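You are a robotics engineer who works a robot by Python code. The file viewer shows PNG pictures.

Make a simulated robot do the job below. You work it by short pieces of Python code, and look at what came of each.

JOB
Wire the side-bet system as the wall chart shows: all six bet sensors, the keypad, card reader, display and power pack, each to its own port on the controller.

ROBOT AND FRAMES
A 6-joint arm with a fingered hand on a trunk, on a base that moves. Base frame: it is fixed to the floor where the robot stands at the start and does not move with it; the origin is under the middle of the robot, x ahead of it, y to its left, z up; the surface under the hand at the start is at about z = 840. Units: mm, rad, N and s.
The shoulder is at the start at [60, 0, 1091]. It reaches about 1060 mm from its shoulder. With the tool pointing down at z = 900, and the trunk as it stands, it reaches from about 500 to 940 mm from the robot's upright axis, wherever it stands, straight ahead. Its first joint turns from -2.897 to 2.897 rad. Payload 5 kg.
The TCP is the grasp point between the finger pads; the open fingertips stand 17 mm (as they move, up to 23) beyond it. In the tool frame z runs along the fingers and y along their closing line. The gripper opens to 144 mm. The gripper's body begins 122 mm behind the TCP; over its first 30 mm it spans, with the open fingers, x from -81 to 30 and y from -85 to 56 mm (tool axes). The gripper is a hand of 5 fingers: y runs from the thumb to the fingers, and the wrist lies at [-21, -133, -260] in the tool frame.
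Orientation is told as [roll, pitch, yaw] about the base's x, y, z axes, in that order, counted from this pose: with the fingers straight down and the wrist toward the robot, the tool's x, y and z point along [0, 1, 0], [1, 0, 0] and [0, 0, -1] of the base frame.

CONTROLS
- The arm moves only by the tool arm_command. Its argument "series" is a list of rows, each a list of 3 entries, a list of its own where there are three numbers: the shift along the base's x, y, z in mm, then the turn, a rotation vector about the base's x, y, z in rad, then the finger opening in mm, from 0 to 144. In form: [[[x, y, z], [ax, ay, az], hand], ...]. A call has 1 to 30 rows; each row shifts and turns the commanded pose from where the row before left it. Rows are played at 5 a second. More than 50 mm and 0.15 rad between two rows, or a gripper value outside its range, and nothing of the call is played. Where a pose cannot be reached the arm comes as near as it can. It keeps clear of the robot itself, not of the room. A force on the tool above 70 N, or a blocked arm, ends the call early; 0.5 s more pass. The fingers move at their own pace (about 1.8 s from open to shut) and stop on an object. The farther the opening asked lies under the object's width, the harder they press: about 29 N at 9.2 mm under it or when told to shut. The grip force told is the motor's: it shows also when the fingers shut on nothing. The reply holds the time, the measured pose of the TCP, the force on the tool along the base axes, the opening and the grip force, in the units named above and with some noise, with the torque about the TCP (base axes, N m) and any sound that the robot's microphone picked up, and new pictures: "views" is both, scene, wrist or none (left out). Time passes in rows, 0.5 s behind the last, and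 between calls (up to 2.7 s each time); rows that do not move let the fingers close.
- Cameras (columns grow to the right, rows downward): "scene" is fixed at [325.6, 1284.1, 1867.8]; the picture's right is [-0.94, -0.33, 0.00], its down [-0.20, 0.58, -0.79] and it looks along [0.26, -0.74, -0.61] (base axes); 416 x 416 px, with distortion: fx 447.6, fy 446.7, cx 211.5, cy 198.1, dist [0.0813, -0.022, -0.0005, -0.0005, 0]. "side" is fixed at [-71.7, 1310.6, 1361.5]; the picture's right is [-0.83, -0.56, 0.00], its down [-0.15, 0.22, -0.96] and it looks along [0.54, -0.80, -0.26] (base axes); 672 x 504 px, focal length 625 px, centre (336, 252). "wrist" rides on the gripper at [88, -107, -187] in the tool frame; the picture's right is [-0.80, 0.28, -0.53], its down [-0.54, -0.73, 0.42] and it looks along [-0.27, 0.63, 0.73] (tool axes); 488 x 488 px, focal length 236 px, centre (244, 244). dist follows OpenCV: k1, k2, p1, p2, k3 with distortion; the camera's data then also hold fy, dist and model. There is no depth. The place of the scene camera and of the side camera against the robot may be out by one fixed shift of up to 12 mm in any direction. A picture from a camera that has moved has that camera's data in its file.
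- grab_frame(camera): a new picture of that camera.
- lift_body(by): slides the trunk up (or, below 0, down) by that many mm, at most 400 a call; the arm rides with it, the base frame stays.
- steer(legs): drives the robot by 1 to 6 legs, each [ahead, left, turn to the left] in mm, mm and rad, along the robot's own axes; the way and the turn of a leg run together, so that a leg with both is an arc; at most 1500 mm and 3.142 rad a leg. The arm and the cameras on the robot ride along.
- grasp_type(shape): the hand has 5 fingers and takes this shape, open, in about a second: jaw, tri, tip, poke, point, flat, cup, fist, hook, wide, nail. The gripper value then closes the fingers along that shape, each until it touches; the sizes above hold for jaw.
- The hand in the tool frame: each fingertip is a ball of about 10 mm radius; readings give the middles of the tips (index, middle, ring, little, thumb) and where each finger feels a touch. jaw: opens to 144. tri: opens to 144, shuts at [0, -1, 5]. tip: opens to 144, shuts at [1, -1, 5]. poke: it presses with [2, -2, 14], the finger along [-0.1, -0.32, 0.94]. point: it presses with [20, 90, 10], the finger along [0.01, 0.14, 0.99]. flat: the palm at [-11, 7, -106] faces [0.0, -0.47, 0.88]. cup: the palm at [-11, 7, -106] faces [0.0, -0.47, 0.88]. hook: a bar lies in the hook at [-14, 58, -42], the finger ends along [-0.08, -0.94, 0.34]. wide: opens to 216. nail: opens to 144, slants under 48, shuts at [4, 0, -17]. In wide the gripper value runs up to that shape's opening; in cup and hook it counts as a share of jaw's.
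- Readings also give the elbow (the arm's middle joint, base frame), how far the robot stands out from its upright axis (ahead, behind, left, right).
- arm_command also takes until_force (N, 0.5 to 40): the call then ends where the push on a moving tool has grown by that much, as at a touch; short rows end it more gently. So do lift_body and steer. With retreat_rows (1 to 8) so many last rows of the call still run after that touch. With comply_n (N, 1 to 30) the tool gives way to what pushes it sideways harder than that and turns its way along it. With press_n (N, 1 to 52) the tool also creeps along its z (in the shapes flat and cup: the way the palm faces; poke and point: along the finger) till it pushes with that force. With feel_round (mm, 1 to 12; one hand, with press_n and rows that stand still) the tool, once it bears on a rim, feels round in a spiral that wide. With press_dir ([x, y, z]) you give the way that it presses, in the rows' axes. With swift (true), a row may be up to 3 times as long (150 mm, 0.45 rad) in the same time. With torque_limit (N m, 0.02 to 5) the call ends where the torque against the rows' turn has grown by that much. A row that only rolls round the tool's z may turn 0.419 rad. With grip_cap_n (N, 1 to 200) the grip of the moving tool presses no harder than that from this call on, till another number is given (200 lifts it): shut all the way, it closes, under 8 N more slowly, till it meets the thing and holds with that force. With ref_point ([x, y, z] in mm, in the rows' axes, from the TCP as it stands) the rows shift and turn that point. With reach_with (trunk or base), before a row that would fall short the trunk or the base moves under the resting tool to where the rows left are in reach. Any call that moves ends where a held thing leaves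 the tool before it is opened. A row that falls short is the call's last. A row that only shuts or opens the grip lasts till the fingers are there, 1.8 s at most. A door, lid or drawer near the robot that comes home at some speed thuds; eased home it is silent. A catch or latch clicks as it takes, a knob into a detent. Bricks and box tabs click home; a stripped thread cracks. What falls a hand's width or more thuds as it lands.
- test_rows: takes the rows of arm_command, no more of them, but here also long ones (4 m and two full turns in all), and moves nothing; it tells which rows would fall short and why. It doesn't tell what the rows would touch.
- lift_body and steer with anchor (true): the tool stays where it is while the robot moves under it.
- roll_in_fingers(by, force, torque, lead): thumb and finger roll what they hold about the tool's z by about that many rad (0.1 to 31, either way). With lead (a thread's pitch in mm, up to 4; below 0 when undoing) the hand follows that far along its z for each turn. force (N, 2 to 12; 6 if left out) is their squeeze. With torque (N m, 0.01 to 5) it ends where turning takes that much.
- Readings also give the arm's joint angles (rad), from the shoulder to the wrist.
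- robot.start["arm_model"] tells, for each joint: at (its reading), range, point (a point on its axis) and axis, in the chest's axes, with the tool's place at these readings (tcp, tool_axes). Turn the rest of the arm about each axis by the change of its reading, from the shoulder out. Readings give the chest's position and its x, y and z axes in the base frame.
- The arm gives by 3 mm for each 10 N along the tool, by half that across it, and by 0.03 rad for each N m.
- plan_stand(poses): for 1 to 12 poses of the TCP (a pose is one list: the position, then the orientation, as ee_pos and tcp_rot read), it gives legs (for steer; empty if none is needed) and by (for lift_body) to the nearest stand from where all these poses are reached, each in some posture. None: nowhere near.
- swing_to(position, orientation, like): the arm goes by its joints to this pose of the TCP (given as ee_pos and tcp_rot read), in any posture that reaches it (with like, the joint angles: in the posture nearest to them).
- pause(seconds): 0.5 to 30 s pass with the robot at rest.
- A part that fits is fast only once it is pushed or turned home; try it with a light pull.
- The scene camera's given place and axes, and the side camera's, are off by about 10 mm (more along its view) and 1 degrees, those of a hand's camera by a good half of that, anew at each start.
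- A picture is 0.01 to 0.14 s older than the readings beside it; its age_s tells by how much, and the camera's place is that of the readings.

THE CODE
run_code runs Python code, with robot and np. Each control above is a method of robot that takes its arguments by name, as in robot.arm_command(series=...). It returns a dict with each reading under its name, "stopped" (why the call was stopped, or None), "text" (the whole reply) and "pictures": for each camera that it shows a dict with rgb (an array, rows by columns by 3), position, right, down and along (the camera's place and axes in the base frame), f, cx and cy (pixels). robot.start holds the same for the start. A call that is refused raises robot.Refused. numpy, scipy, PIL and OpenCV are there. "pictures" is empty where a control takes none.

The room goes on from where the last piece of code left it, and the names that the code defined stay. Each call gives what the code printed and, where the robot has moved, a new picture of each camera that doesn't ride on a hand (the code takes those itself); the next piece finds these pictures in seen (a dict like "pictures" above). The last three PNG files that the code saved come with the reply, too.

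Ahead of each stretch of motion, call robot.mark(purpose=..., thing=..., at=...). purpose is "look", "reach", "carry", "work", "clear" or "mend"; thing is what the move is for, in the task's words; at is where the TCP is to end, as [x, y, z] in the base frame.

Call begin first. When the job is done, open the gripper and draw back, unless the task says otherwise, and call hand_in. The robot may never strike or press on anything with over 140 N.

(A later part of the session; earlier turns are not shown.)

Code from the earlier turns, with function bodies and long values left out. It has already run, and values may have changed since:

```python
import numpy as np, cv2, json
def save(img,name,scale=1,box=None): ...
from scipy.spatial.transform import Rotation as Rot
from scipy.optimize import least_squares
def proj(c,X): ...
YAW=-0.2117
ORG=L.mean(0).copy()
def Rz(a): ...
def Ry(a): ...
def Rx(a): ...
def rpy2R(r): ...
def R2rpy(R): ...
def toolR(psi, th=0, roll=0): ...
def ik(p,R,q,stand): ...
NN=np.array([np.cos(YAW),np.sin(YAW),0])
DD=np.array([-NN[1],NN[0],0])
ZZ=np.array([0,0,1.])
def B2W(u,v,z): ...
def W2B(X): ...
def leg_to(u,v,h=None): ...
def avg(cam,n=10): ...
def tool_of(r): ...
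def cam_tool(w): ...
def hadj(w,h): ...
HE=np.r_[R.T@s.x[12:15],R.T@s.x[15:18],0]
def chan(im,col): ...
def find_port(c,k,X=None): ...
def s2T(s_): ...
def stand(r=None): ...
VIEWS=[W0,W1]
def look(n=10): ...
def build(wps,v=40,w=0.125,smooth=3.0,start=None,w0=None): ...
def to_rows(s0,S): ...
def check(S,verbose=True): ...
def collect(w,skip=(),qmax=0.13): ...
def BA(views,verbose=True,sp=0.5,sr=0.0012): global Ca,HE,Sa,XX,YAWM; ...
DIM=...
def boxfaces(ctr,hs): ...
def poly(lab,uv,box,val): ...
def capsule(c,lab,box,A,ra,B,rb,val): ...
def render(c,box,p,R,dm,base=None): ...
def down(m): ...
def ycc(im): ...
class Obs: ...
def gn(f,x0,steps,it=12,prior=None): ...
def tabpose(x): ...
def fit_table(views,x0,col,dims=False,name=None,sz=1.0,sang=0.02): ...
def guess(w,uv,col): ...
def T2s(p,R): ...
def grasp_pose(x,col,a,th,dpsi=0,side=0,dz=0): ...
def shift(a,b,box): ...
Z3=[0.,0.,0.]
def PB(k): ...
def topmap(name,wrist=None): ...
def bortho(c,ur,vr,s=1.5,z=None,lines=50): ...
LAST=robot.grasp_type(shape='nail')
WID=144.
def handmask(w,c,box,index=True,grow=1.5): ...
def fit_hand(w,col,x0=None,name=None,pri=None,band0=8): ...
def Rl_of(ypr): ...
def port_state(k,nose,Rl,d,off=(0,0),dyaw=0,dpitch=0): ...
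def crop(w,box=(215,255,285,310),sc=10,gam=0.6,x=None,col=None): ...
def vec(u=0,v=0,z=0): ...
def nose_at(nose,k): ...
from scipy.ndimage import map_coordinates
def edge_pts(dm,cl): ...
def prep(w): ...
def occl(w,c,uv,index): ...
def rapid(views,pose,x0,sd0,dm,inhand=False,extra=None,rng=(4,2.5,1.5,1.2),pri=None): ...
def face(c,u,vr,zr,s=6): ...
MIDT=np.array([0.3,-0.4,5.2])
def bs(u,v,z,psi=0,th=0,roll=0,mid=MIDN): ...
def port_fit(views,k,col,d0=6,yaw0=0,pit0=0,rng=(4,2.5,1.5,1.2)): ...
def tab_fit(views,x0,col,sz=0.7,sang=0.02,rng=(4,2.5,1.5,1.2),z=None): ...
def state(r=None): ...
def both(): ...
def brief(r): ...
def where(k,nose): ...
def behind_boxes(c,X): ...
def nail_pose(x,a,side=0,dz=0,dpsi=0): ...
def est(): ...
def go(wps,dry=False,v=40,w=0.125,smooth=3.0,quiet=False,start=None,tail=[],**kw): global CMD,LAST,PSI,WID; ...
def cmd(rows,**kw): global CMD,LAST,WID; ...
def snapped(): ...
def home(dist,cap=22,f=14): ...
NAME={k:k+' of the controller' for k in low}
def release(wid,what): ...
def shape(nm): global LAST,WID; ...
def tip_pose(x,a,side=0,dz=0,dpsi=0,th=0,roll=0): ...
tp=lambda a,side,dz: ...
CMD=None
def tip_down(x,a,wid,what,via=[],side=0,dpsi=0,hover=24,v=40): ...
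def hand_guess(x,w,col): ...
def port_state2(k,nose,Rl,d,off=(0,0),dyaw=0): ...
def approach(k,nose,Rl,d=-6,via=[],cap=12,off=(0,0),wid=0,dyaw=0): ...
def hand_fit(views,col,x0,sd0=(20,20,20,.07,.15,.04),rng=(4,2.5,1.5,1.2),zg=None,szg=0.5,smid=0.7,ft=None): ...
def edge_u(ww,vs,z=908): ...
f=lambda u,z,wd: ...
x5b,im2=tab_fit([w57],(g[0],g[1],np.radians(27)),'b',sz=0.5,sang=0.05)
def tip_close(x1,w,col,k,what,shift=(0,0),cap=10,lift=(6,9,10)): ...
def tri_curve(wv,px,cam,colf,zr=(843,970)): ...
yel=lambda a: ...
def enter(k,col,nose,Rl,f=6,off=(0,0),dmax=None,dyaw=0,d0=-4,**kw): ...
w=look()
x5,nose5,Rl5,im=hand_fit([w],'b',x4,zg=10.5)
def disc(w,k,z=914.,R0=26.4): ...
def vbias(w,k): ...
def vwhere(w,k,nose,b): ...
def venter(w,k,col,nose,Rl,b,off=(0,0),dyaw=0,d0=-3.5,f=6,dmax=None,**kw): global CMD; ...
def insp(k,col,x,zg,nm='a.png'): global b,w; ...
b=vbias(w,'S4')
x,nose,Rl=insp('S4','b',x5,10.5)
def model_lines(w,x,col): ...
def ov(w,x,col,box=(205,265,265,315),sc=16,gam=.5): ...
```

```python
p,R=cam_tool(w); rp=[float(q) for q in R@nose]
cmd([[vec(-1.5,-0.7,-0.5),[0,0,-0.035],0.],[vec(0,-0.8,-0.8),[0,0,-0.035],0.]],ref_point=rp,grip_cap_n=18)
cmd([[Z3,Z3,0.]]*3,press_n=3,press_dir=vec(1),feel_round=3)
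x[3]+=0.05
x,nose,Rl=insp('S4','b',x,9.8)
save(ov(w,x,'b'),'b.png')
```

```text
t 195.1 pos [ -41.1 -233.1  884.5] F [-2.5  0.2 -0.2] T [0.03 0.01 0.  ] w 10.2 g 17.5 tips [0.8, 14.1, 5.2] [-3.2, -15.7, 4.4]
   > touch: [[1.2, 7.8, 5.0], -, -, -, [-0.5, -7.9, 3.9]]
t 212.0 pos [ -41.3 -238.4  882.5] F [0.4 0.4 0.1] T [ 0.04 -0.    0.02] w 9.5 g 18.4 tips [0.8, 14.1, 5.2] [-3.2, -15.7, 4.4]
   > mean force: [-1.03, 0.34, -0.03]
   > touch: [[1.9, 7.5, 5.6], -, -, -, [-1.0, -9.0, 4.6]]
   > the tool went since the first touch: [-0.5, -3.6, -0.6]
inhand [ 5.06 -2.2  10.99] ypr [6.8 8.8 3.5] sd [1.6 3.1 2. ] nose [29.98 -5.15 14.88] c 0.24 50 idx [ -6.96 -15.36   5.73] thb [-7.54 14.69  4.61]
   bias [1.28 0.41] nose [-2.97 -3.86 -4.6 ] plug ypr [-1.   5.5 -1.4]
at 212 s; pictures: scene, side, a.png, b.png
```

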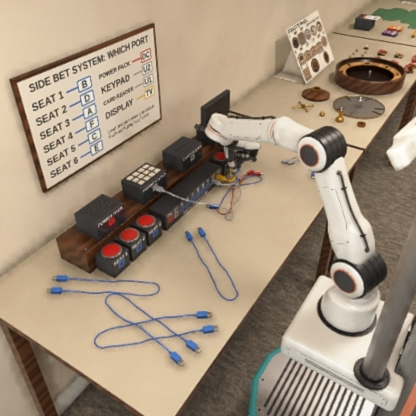

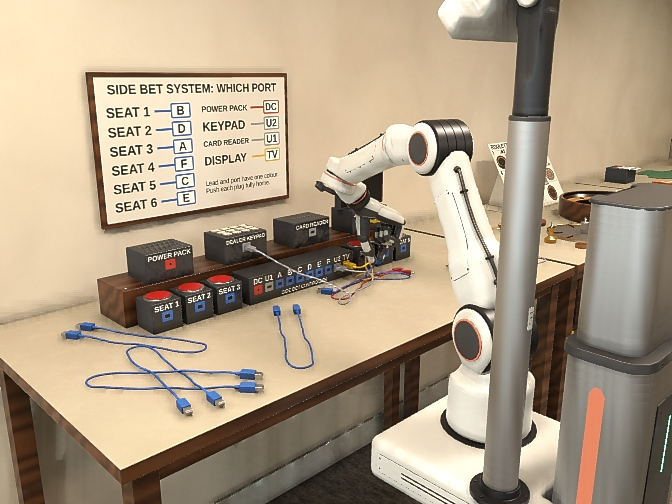

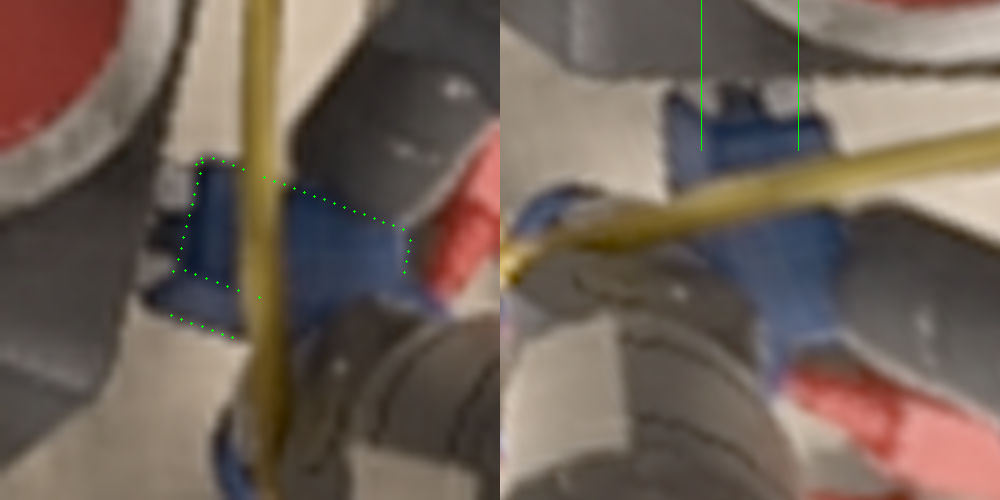

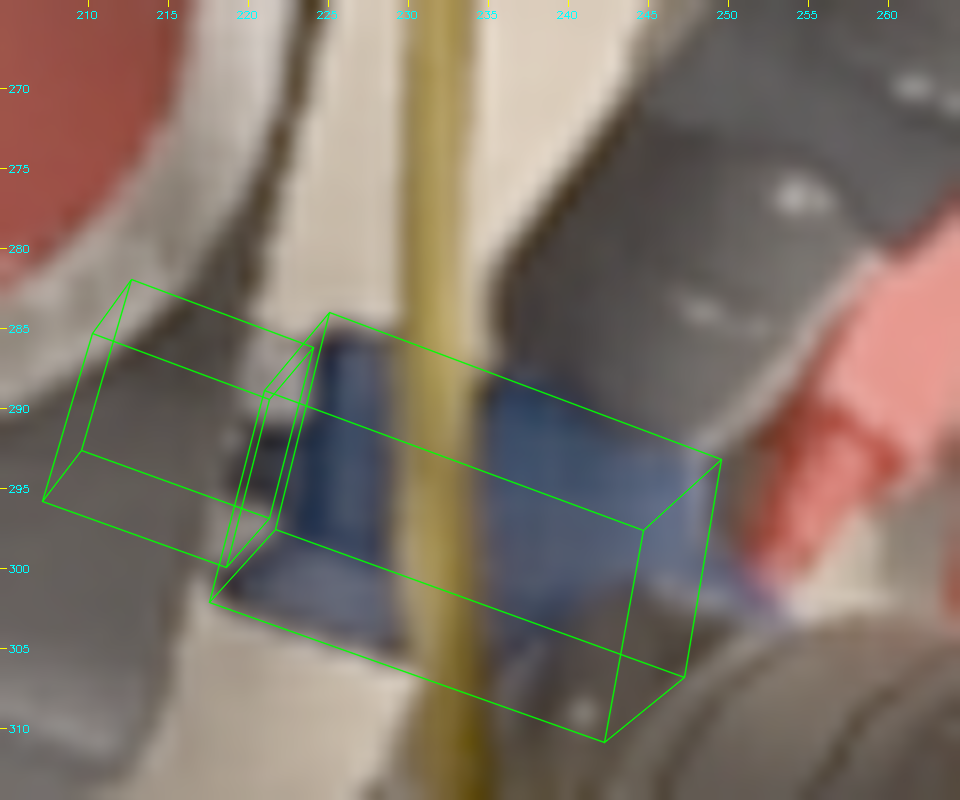

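```python
print(len(VIEWS),[ (i,VIEWS[i]['r']['time']) for i in range(58,len(VIEWS))])
w_now=look(40)
box=(205,272,258,312)
A=crop(VIEWS[60],box,14,.5);B=crop(VIEWS[61],box,14,.45);C=crop(VIEWS[65],box,14,.45);D=crop(w_now,box,14,.45)
save(np.vstack([np.hstack([A,B]),np.hstack([C,D])]),'a.png')
S=avg('side',30); save(S['rgb'],'b.png',14,(345,240,405,285))
```

```text
67 [(58, 178.8), (59, 181.9), (60, 184.6), (61, 187.7), (62, 189.4), (63, 191.5), (64, 192.4), (65, 194.4), (66, 212.0)]
at 212 s; pictures: a.png, b.png
```

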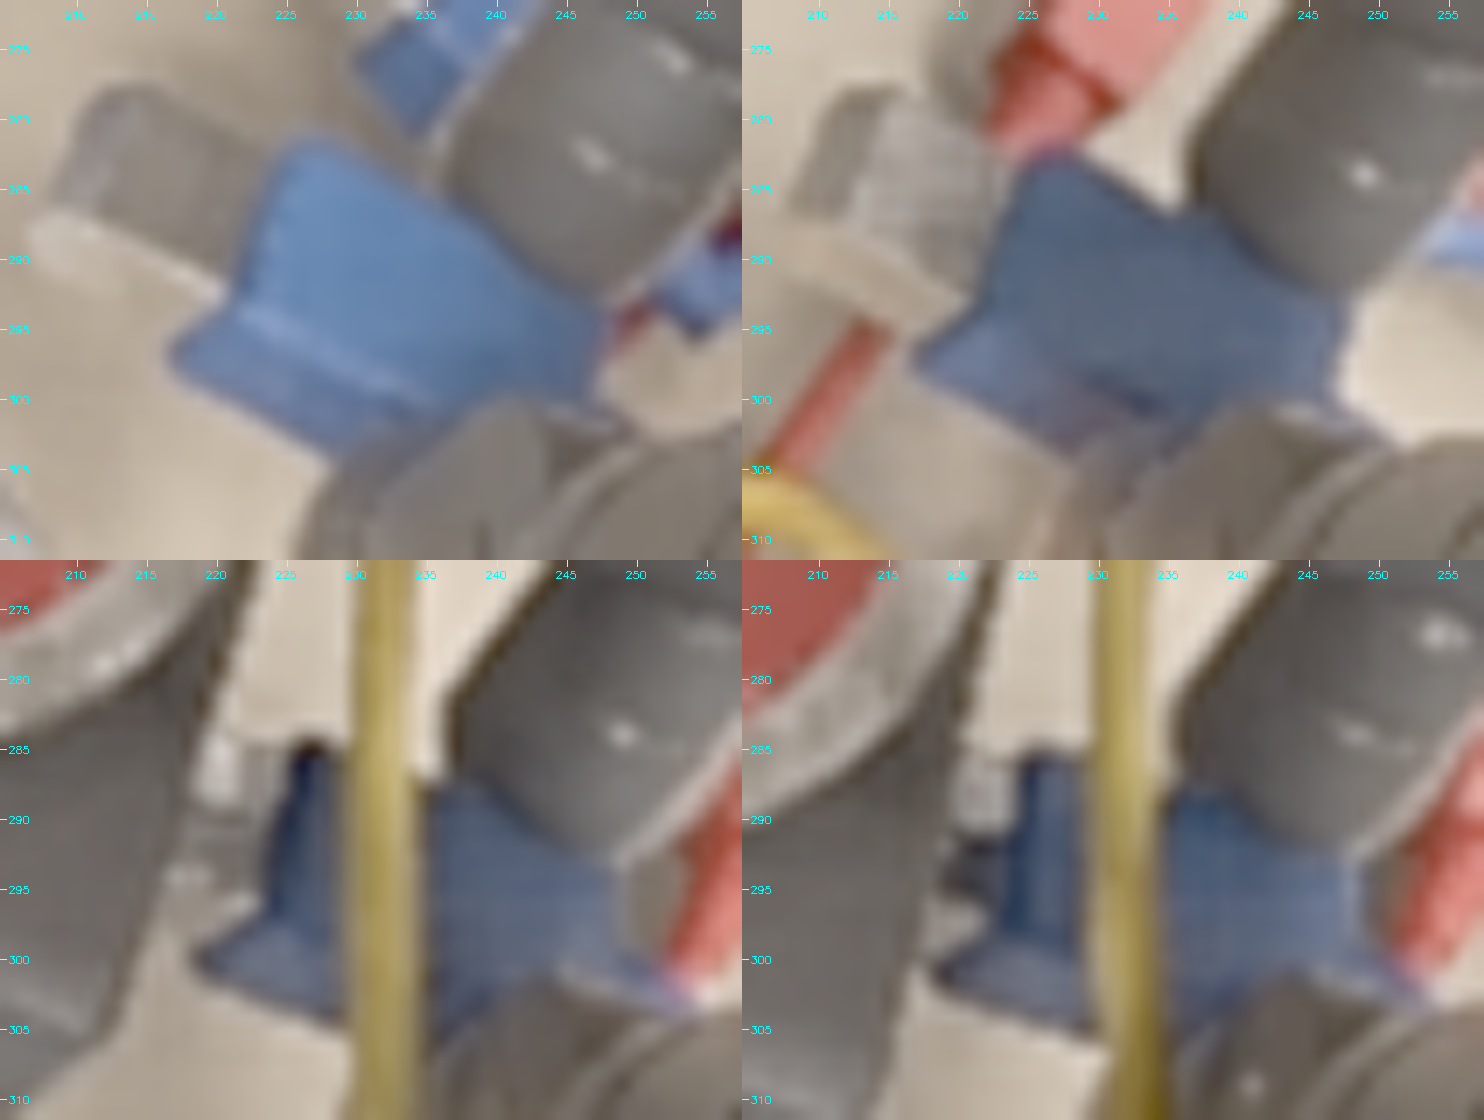

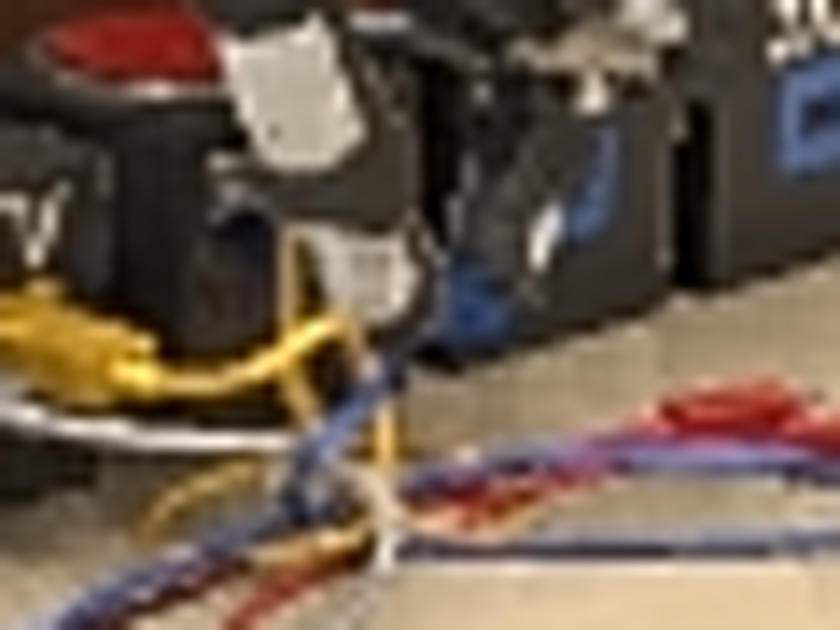

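```python
def pt_fit(w,pts,col,x0,sd):
    """pts: list of (plug-frame point or line, pixel)"""
    tp,tR=cam_tool(w); c=hadj(w,HE)
    def f(x):
        p,R=tp+tR@x[:3],tR@Rl_of(x[3:]); r=[]
        for a,d,q in pts:
            u0,u1=proj(c,np.array([p+R@np.array(a),p+R@(np.array(a)+d)])); t=(u1-u0)/np.linalg.norm(u1-u0); e=np.array(q)-u0; r.append((e[0]*t[1]-e[1]*t[0])/0.35)
        return np.r_[r,(x-x0)/sd]
    so=least_squares(f,x0); return so.x,so.fun[:len(pts)]
ex,ey,ez=np.eye(3)
def P_(front,rear,right,bot,vert): return [((13.4,0,4),ey,q) for q in front]+[((-13.4,0,5.7),ey,q) for q in rear]+[((0,-7.1,5.7),ex,q) for q in right]+[((0,7.1,-5.7),ex,q) for q in bot]+[((13.2,7.1,0),ez,q) for q in vert]
p0=P_([(223.8,284),(221.6,291.5)],[(248,294),(247,299.5)],[(229,283),(235,286.7)],[(219,299.2),(227,303.8)],[(218.5,294.8)])
p1=P_([(224.3,287),(223,296)],[(249,294),(248.5,299)],[(228,285.2),(236.5,287.6)],[(221,303.2),(230,305.7)],[(220,299.3)])
for ww,pp in((VIEWS[60],p0),(VIEWS[61],p0),(w_now,p1)):
  for sp in(0.005,0.2):
    xx,r=pt_fit(ww,pp,'b',np.array([7,-1.5,9.9,0.1,0.01,0.06]),np.array([9,3,.3,1,sp,.04])); RR=Rl_of(xx[3:]); nn=xx[:3]+RR[:,0]*25.4
    print(xx[:3],np.degrees(xx[3:]).round(1),nn,r.round(1))
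xx,r=pt_fit(w_now,p1,'b',np.array([7,-1.5,9.9,0.1,0.01,0.06]),np.array([9,3,.3,1,.02,.04])); RR=Rl_of(xx[3:]); nn=xx[:3]+RR[:,0]*25.4
b=vbias(w_now,'S4'); print(b,vwhere(w_now,'S4',nn,b),np.degrees(Rot.from_matrix(Rz(YAW).T@cam_tool(w_now)[1]@RR).as_euler('ZYX')))
save(ov(w_now,xx,'b'),'a.png')
```

```text
[ 7.85 -2.1   9.87] [-0.9  0.6  4.3] [33.24 -1.72 10.13] [-1.1  1.  -0.3  1.5  0.2  0.2  0.3 -0.   1.1]
[ 7.77 -2.05  9.88] [-0.9  1.6  4.5] [33.16 -1.65 10.59] [-0.9  1.2 -0.5  1.3  0.1  0.2  0.2  0.1  1.1]
[ 7.85 -2.1   9.87] [-0.9  0.6  4.3] [33.24 -1.72 10.13] [-1.1  1.  -0.3  1.5  0.2  0.2  0.3 -0.   1.1]
[ 7.77 -2.05  9.88] [-0.9  1.6  4.5] [33.16 -1.65 10.59] [-0.9  1.2 -0.5  1.3  0.1  0.2  0.2  0.1  1.1]
[ 5.8  -2.4   9.83] [10.1  0.6  4.3] [30.8  -6.84 10.11] [-0.3  0.4  0.7  0.7  0.8 -1.6  1.9  0.   1.6]
[ 5.65 -2.29  9.87] [9.9 2.7 4.8] [30.65 -6.63 11.04] [ 0.1  1.   0.2  0.2  0.7 -1.5  1.7  0.1  1.7]
[1.3  0.43] [-2.27 -1.97 -0.18] [ 2.88 -1.86 -0.59]
at 212 s; pictures: a.png
```

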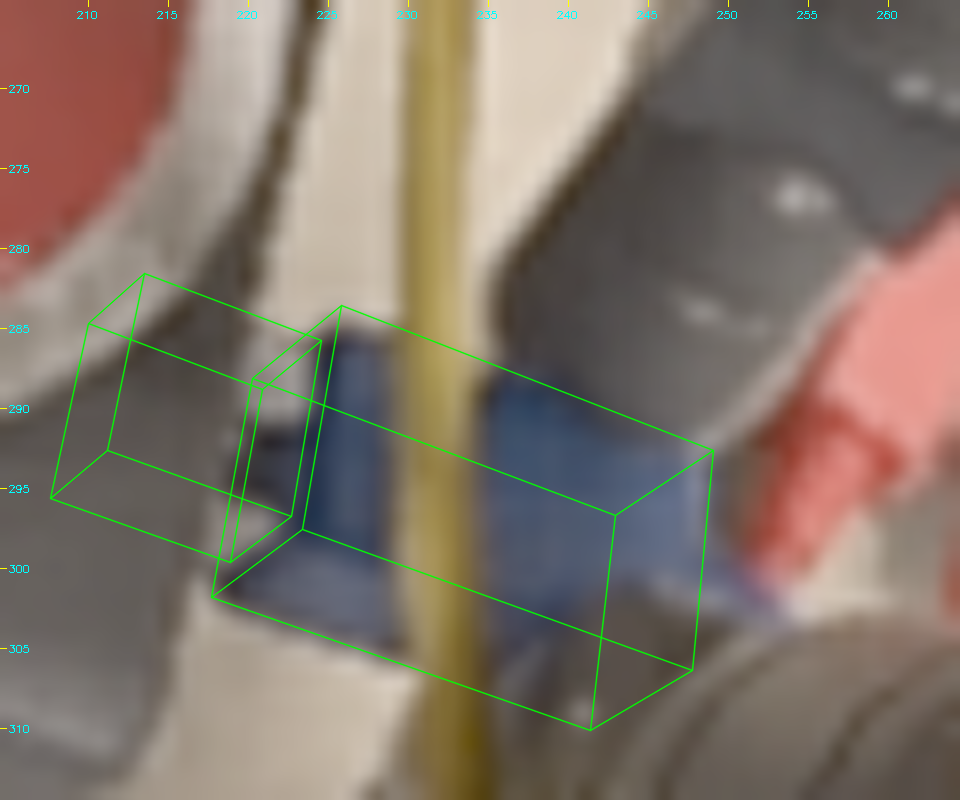

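```python
xx[3]=np.radians(11); RR=Rl_of(xx[3:]); nn=xx[:3]+RR[:,0]*25.4
venter(w_now,'S4','b',nn,RR,b,off=(0,-0.3),d0=-3.3,f=6)
def hfit(w,col,x,zg,pit=0.01,sp=0.02):
    dm=DIM[col]
    def pose(x,w): tp,tR=cam_tool(w); return tp+tR@x[:3],tR@Rl_of(x[3:])
    pri=np.array(x,float); pri[4]=pit; pri[5]=0.06
    def ex_(y):
        R=Rl_of(y[3:]); return [((y[:3]+R[:,0]*(-y[0]))[2]-zg)/0.4]
    x,sd,im,c,n=rapid([w],pose,x,np.array([20,20,20,.3,sp,.03]),dm,True,ex_,(3,2,1.5,1.2),pri)
    Rl=Rl_of(x[3:]); nose=x[:3]+Rl[:,0]*(dm[0]/2+dm[3])
    print('inhand',x[:3],'ypr',np.degrees(x[3:]).round(1),'sd',np.degrees(sd[3:]).round(1),'nose',nose,'c',round(c,2),n)
    return x,nose,Rl,im
def insp(k,col,x,zg,nm='a.png',**kw):
    global w,b
    w=look(); x,nose,Rl,im=hfit(w,col,x,zg,**kw); b=vbias(w,k); p,R=cam_tool(w); e=Rot.from_matrix(Rz(YAW).T@R@Rl).as_euler('ZYX')
    if b is None: b=np.zeros(2); print('no fiducial')
    print('   bias',b,'nose',vwhere(w,k,nose,b),'plug ypr',np.degrees(e).round(1))
    c=dict(hadj(w,HE)); c['rgb']=(255*(w['rgb']/255.)**.55).astype(np.uint8); P=PB(k)
    o=bortho(c,(P[0]-60+b[0],P[0]+b[0]),(P[1]-30+b[1],P[1]+30+b[1]),s=10,z=P[2]+DIM[col][5]/2,lines=1000)[:600,:600].copy()
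    for sg in(-1,1): q=int(300+sg*DIM[col][4]/2*10); cv2.line(o,(q,0),(q,180),(0,255,0),1)
    save(np.hstack([ov(w,x,col,(202,262,262,322),10),o]),nm); return x,nose,Rl
x,nose,Rl=insp('S4','b',xx,9.9)
```

```text
t 214.6 pos [ -32.6 -233.1  883. ] F [-3.5 -1.3  0.8] T [-0.01  0.02 -0.04] w 8.6 g 17.6 tips [2.0, 13.1, 6.4] [-2.7, -13.9, 2.5]
   > touch: [[0.9, 5.8, 4.8], -, -, -, [-2.4, -9.6, 4.0]]
   > stopped in row 10: the force on the tool changed by as much as was asked; the commanded pose now lies on the row's line, as far along as the tool got
inhand [ 5.04 -4.37  9.95] ypr [11.3  0.6  3.4] sd [3.3 1.1 1.7] nose [29.95 -9.35 10.2 ] c 0.05 13
   bias [1.32 0.66] nose [ 5.5   1.24 -0.28] plug ypr [ 0.1 -0.7 -1.2]
at 215 s; pictures: scene, side, a.png
```

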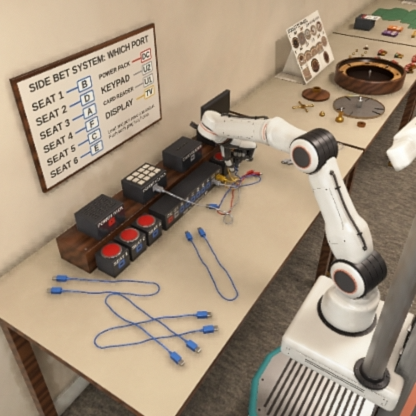

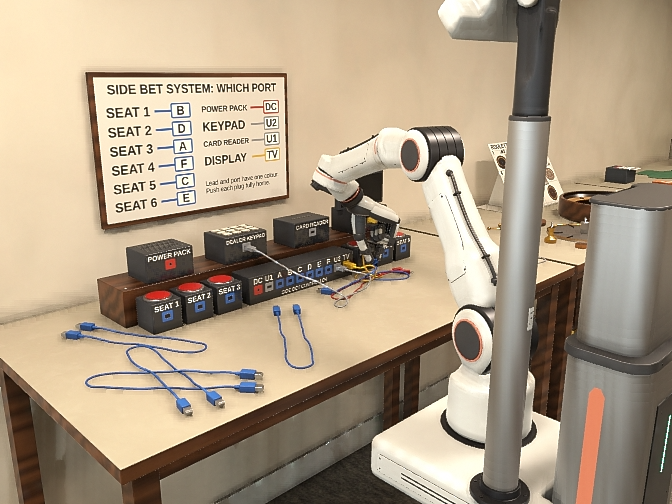

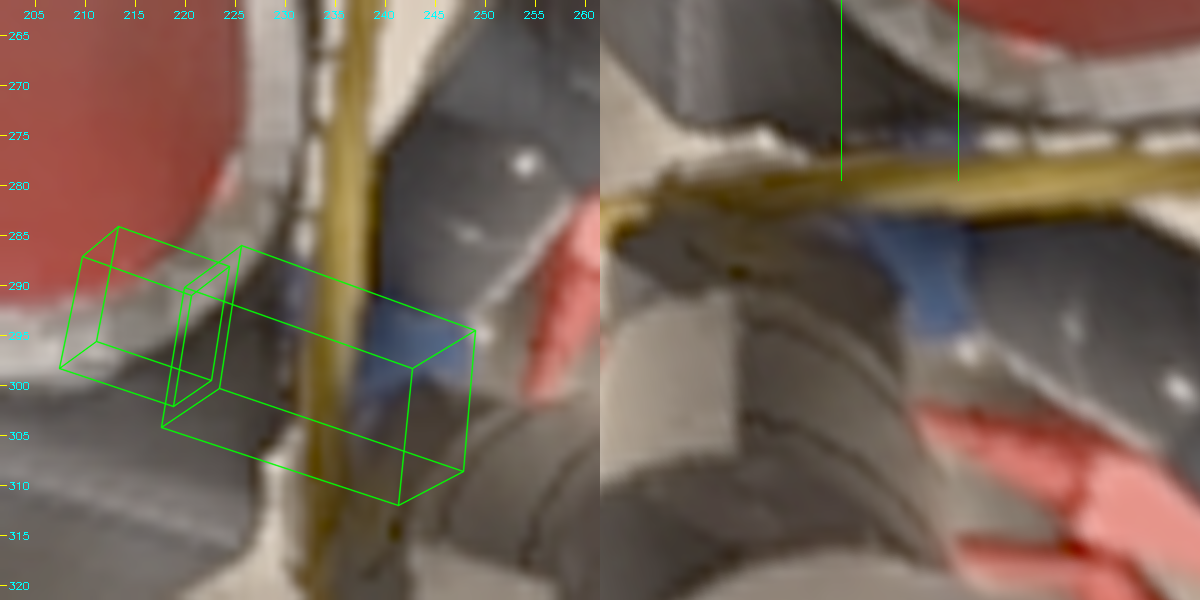

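```python
print(home(11,cap=24,f=15))
w=look(); b=vbias(w,'S4'); print(b)
def port_view(w,k,col,b):
    c=dict(hadj(w,HE)); c['rgb']=(255*(w['rgb']/255.)**.55).astype(np.uint8); P=PB(k)
    o=bortho(c,(P[0]-60+b[0],P[0]+b[0]),(P[1]-30+b[1],P[1]+30+b[1]),s=10,z=P[2]+DIM[col][2]/2,lines=1000)[:600,:600].copy()
    hw=DIM[col][1]/2; cv2.rectangle(o,(int(300-hw*10),14),(int(300+hw*10),int(14+DIM[col][0]*10)),(0,255,0),1); return o
save(port_view(w,'S4','b',b),'a.png')
```

```text
t 216.9 pos [ -28.7 -235.5  884.1] F [-5.5 -3.7 -0.7] T [-0.06 -0.02 -0.34] w 5.8 g 24.1 tips [14.9, 11.2, 6.6] [-5.6, -10.3, 2.2]
   > touch: [[13.5, 5.4, 5.2], -, -, -, [-4.2, -5.5, 2.7]]
   > stopped in row 8: the force on the tool changed by as much as was asked; the commanded pose now lies on the row's line, as far along as the tool got
False
[1.91 2.07]
at 217 s; pictures: scene, side, a.png
```

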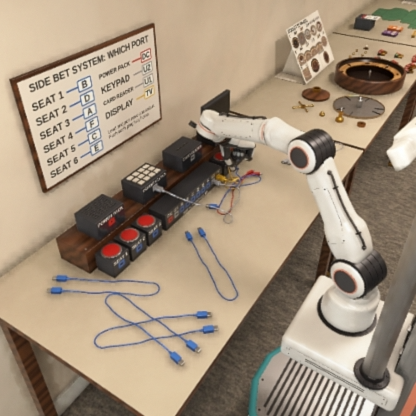

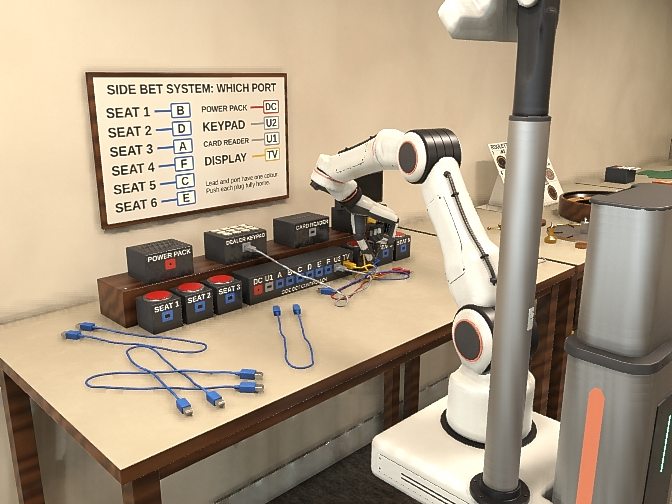

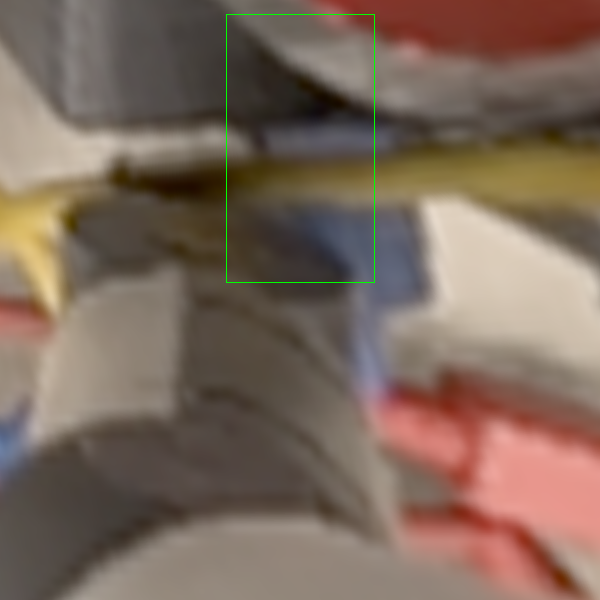

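```python
t=bs(-36,-238.3,879,0.05,0.03,-0.03,mid=MIDT)
robot.mark(purpose='mend',thing='regrip the blue plug in seat 4 squarely',at=[float(q) for q in B2W(*t[:3])])
cmd([[vec(-1.2,0.6,0),Z3,0.],[Z3,Z3,28.]],grip_cap_n=12)
go([(*t,28,4)],smooth=1,w=0.08)
w=look(); b=vbias(w,'S4'); print(b,LAST['fingertips'])
xp,pp,im=port_fit([w],'S4','b',d0=7,yaw0=0.12)
save(np.hstack([port_view(w,'S4','b',b),crop(w,(202,262,262,322),10,.5)]),'a.png'); save(im,'b.png')
```

```text
t 218.3 pos [ -28.8 -234.2  885.5] F [-1.8 -0.6  0. ] T [ 0.07 -0.05 -0.01] w 31.9 g 0.1 tips [0.5, 24.6, 6.0] [0.5, -28.3, 3.6]
rows 5 ikerr 0.0 margins [2.52 1.56 1.06 1.68 1.4  1.71] min|j6| 1.22 maxstep 0.07 end [ 0.34  0.41  0.    1.51 -1.06  1.22  1.17]
t 219.7 pos [ -35.9 -237.3  882.5] F [-0.3 -0.5 -0.5] T [-0.01  0.03 -0.02] w 27.8 g 0.1 tips [0.5, 24.6, 6.0] [0.3, -25.2, 3.3]
   err [ 1.81  0.61 -1.34] [-0.3  0.1  0.5]
[2.48 1.11] [[0.5, 24.6, 6.0], [-13.1, -5.7, -67.8], [-36.3, -10.2, -78.9], [-51.3, -12.5, -87.8], [0.3, -25.2, 3.3]]
S4 gap 5.16 off [-0.46  0.04] ypr [ 4.6 -1.2 -0.1] sd [0.67 0.74 0.58] [2.4 3.9 2.1] c 0.13 29
at 220 s; pictures: scene, side, a.png, b.png
```

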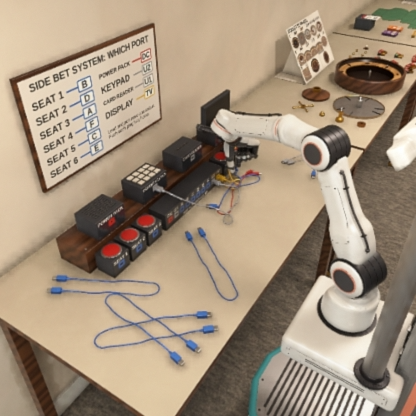

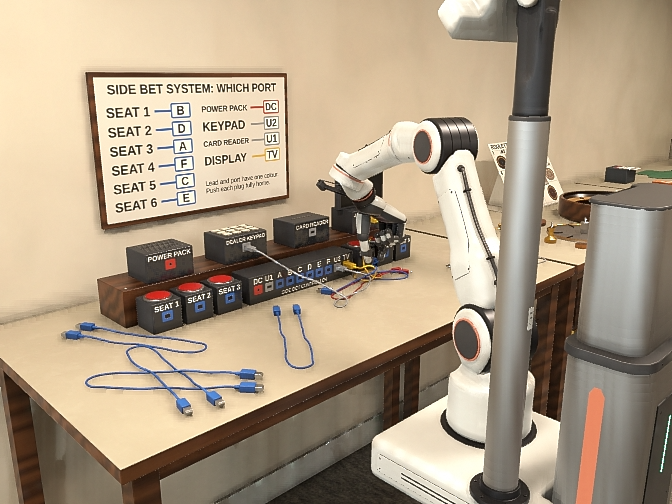

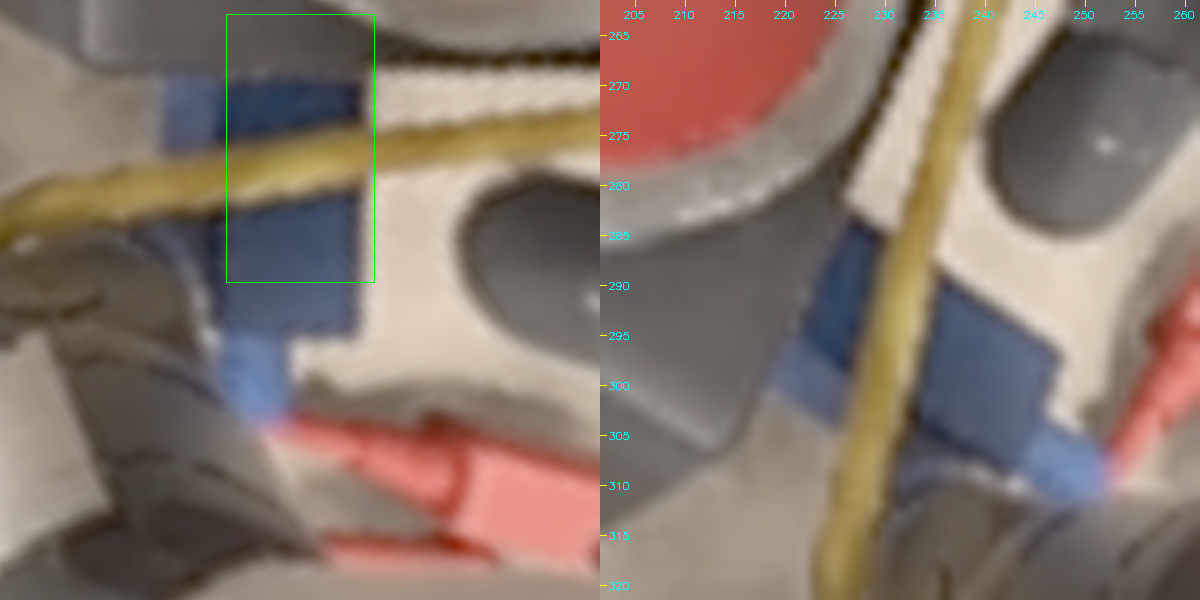

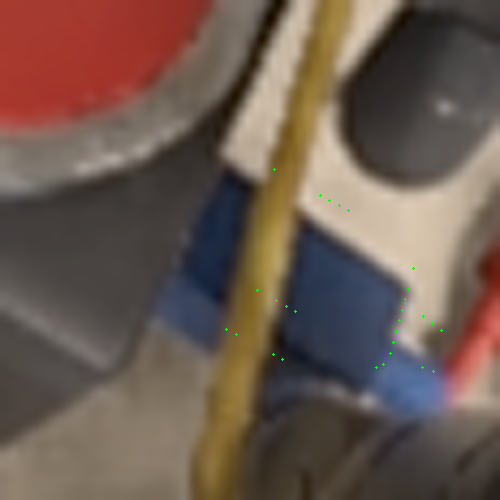

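```python
robot.mark(purpose='work',thing='push the plug into port of seat 4',at=[float(q) for q in B2W(-27,-233,882)])
cmd([[vec(1.2,2.0,0),Z3,26.],[vec(1.2,2.0,0),Z3,22.],[Z3,Z3,0.]],grip_cap_n=24)
w=look(); b=vbias(w,'S4'); print(b); A=port_view(w,'S4','b',b)
print(home(12,cap=24,f=18))
w=look(); b=vbias(w,'S4'); print(b); save(np.hstack([A,port_view(w,'S4','b',b)]),'a.png')
```

```text
t 221.2 pos [ -33.9 -233.4  882.4] F [ 1.  -0.7 -0.1] T [-0.03 -0.01 -0.02] w 16.4 g 24.3 tips [0.7, 14.9, 4.7] [0.1, -16.3, 3.4]
   > touch: [[0.9, 8.6, 3.9], -, -, -, [0.0, -8.8, 2.5]]
[2.34 1.02]
t 223.5 pos [ -29.2 -233.7  883.6] F [-8.  -1.3  1. ] T [-0.04  0.03 -0.07] w 14.4 g 23.7 tips [0.7, 14.9, 4.7] [-3.1, -14.6, 2.2]
   > touch: [[0.3, 9.1, 5.0], -, -, -, [-3.4, -6.7, 3.2]]
   > stopped in row 8: the force on the tool changed by as much as was asked; the commanded pose now lies on the row's line, as far along as the tool got
False
[1.06 1.3 ]
at 224 s; pictures: scene, side, a.png
```

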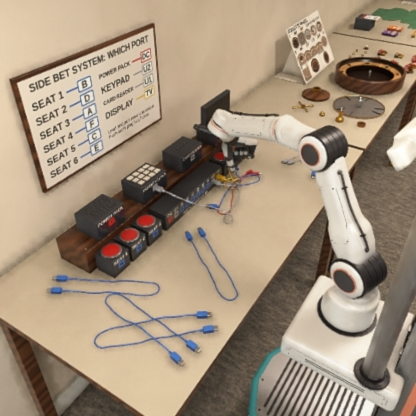

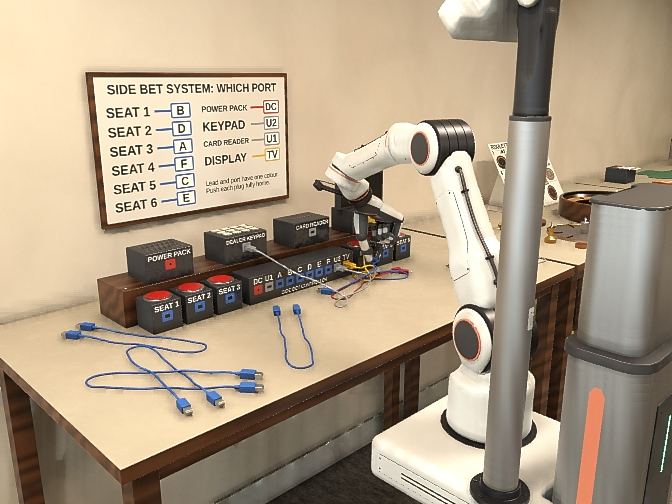

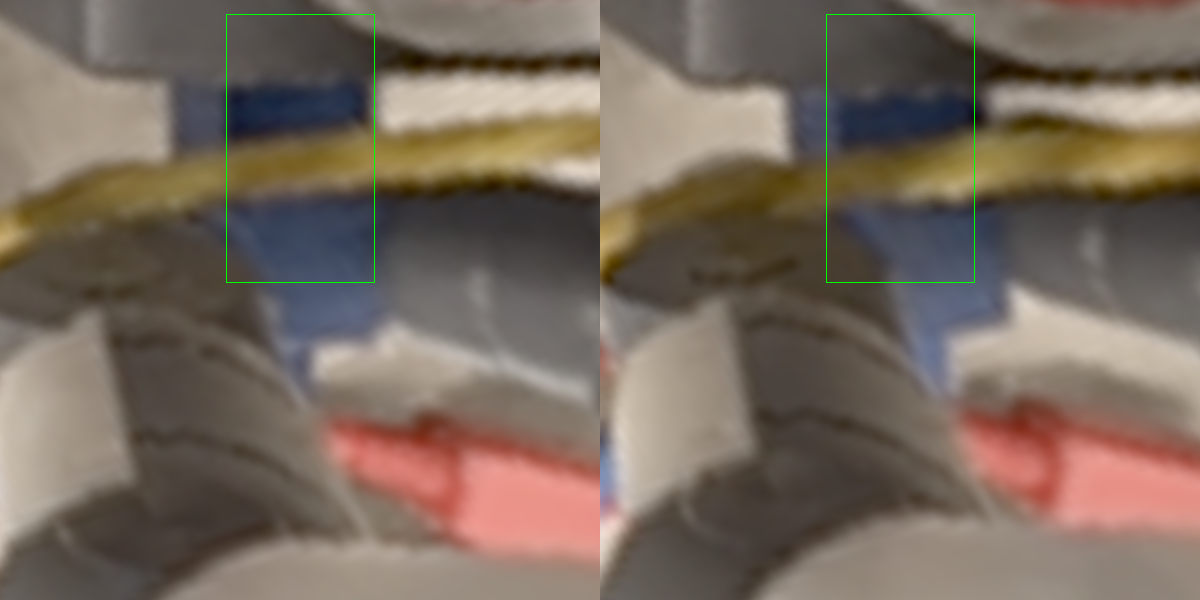

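```python
cmd([[vec(-0.8,2.0,0),Z3,0.],[vec(0,1.8,0),Z3,0.]]+[[vec(1.4,0.15,0),Z3,0.]]*9,until_force=13,grip_cap_n=24)
print(snapped())
w=look(); b=vbias(w,'S4'); print(b); save(port_view(w,'S4','b',b),'a.png')
```

```text
t 226.2 pos [ -25.4 -231.2  883.6] F [-6.4 -5.2  0.5] T [-0.01 -0.   -0.13] w 14.4 g 23.8 tips [2.1, 16.1, 5.0] [-2.5, -15.5, 3.2]
   > touch: [[1.2, 8.5, 5.4], -, -, -, [-2.1, -6.6, 2.7]]
   > heard: snap
   > stopped in row 11: the force on the tool changed by as much as was asked; the commanded pose now lies on the row's line, as far along as the tool got
True
[1.36 0.79]
at 226 s; pictures: scene, side, a.png
```

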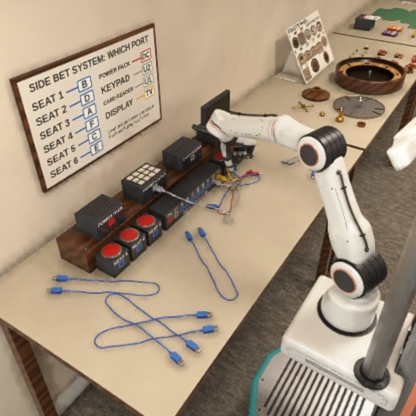

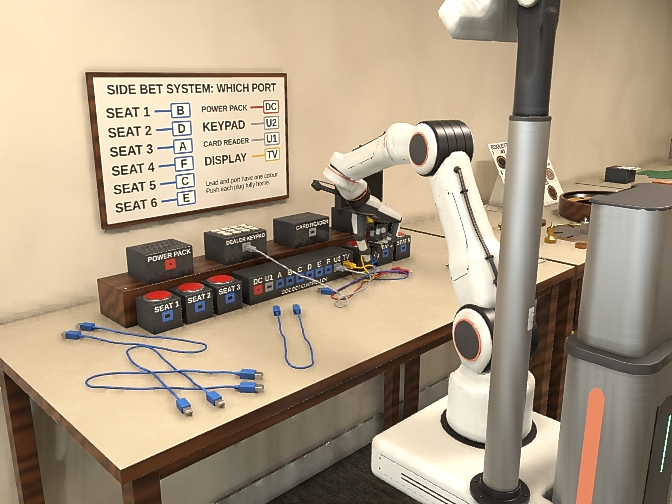

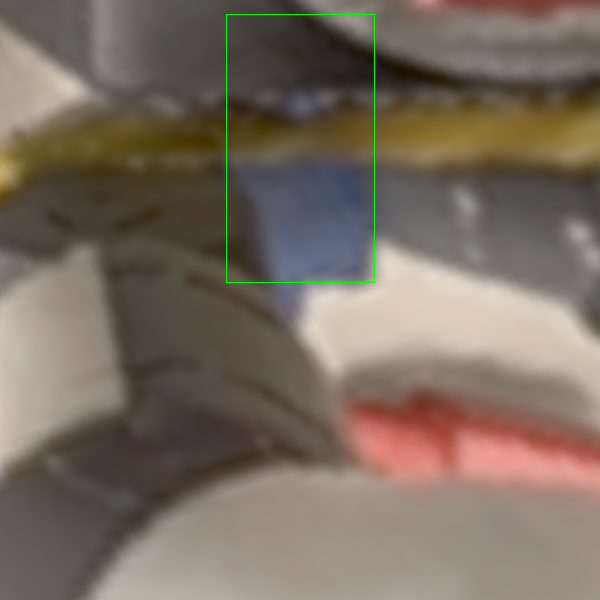

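```python
def release(wid,what,side=0):
    s_=both(); robot.mark(purpose='clear',thing=what,at=[float(x) for x in B2W(s_[0]-6,s_[1],s_[2]+25)])
    F=Rz(YAW).T@np.array(LAST['wrist_force']); back=max(0,-F[0])*0.25; lat=float(np.clip(F[1]*0.4,-2.5,2.5))
    cmd([[vec(-back,lat),Z3,WID],[vec(0,side),Z3,float(wid)]],grip_cap_n=10)
release(24,'blue plug in seat 4')
s_=both()
robot.mark(purpose='reach',thing='blue plug for port F',at=[float(q) for q in B2W(*tip_pose(x5b,5.5)[:3])])
go([(s_[0]-3,s_[1],s_[2]+20,s_[3],0.03,-0.03,24,12),(-95,-232,925,0.05,0,-0.027,24,30),(-115,-160,930,0.15,0,-0.027,24),(-100,-70,920,0.3,0,-0.027,23)],smooth=2)
w=look(); b=vbias(w,'F'); print(b)
ims=[port_fit([w],'U2','g',d0=8.5,yaw0=-0.0)[2],port_fit([w],'TV','y',d0=7)[2],port_fit([w],'S4','b',d0=10.5)[2]]
save(np.hstack(ims),'a.png'); save(w['rgb'],'b.png',2)
save(bortho(hadj(w,HE),(-260,0),(-330,190),s=2.6),'c.png')
```

```text
t 227.4 pos [ -25.8 -229.3  884.5] F [-0.4 -0.5  0.1] T [ 0.06  0.02 -0.01] w 24.0 g 0.0 tips [-0.3, 22.8, 5.8] [0.1, -25.0, 5.9]
rows 11 ikerr 0.0 margins [2.52 1.51 0.69 1.79 1.58 1.84] min|j6| 1.25 maxstep 0.08 end [ 0.08  0.05  0.    1.88 -1.07  1.25  1.16]
t 230.4 pos [-100.8  -68.   917.7] F [ 0.2 -0.1  1. ] T [ 0.01 -0.01 -0.01] w 25.3 g 0.0 tips [1.1, 21.6, 6.2] [0.9, -24.1, 3.7]
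   err [-1.33  0.19 -1.79] [ 0.1  0.1 -0.2]
[-0.92 -0.59]
U2 gap 2.36 off [0.08 0.31] ypr [-0.9  4.3 -2.9] sd [0.21 0.55 0.55] [1.6 2.1 1.6] c 0.19 114
TV gap 2.23 off [-0.38  0.4 ] ypr [-1.8  1.8 -2.3] sd [0.17 0.57 0.53] [1.1 1.4 1.4] c 0.2 130
S4 gap 2.49 off [-0.5  0.3] ypr [-0.8  0.9 -0.5] sd [0.2  0.72 0.51] [1.9 1.6 1.7] c 0.11 114
at 230 s; pictures: scene, side, a.png, b.png, c.png
```

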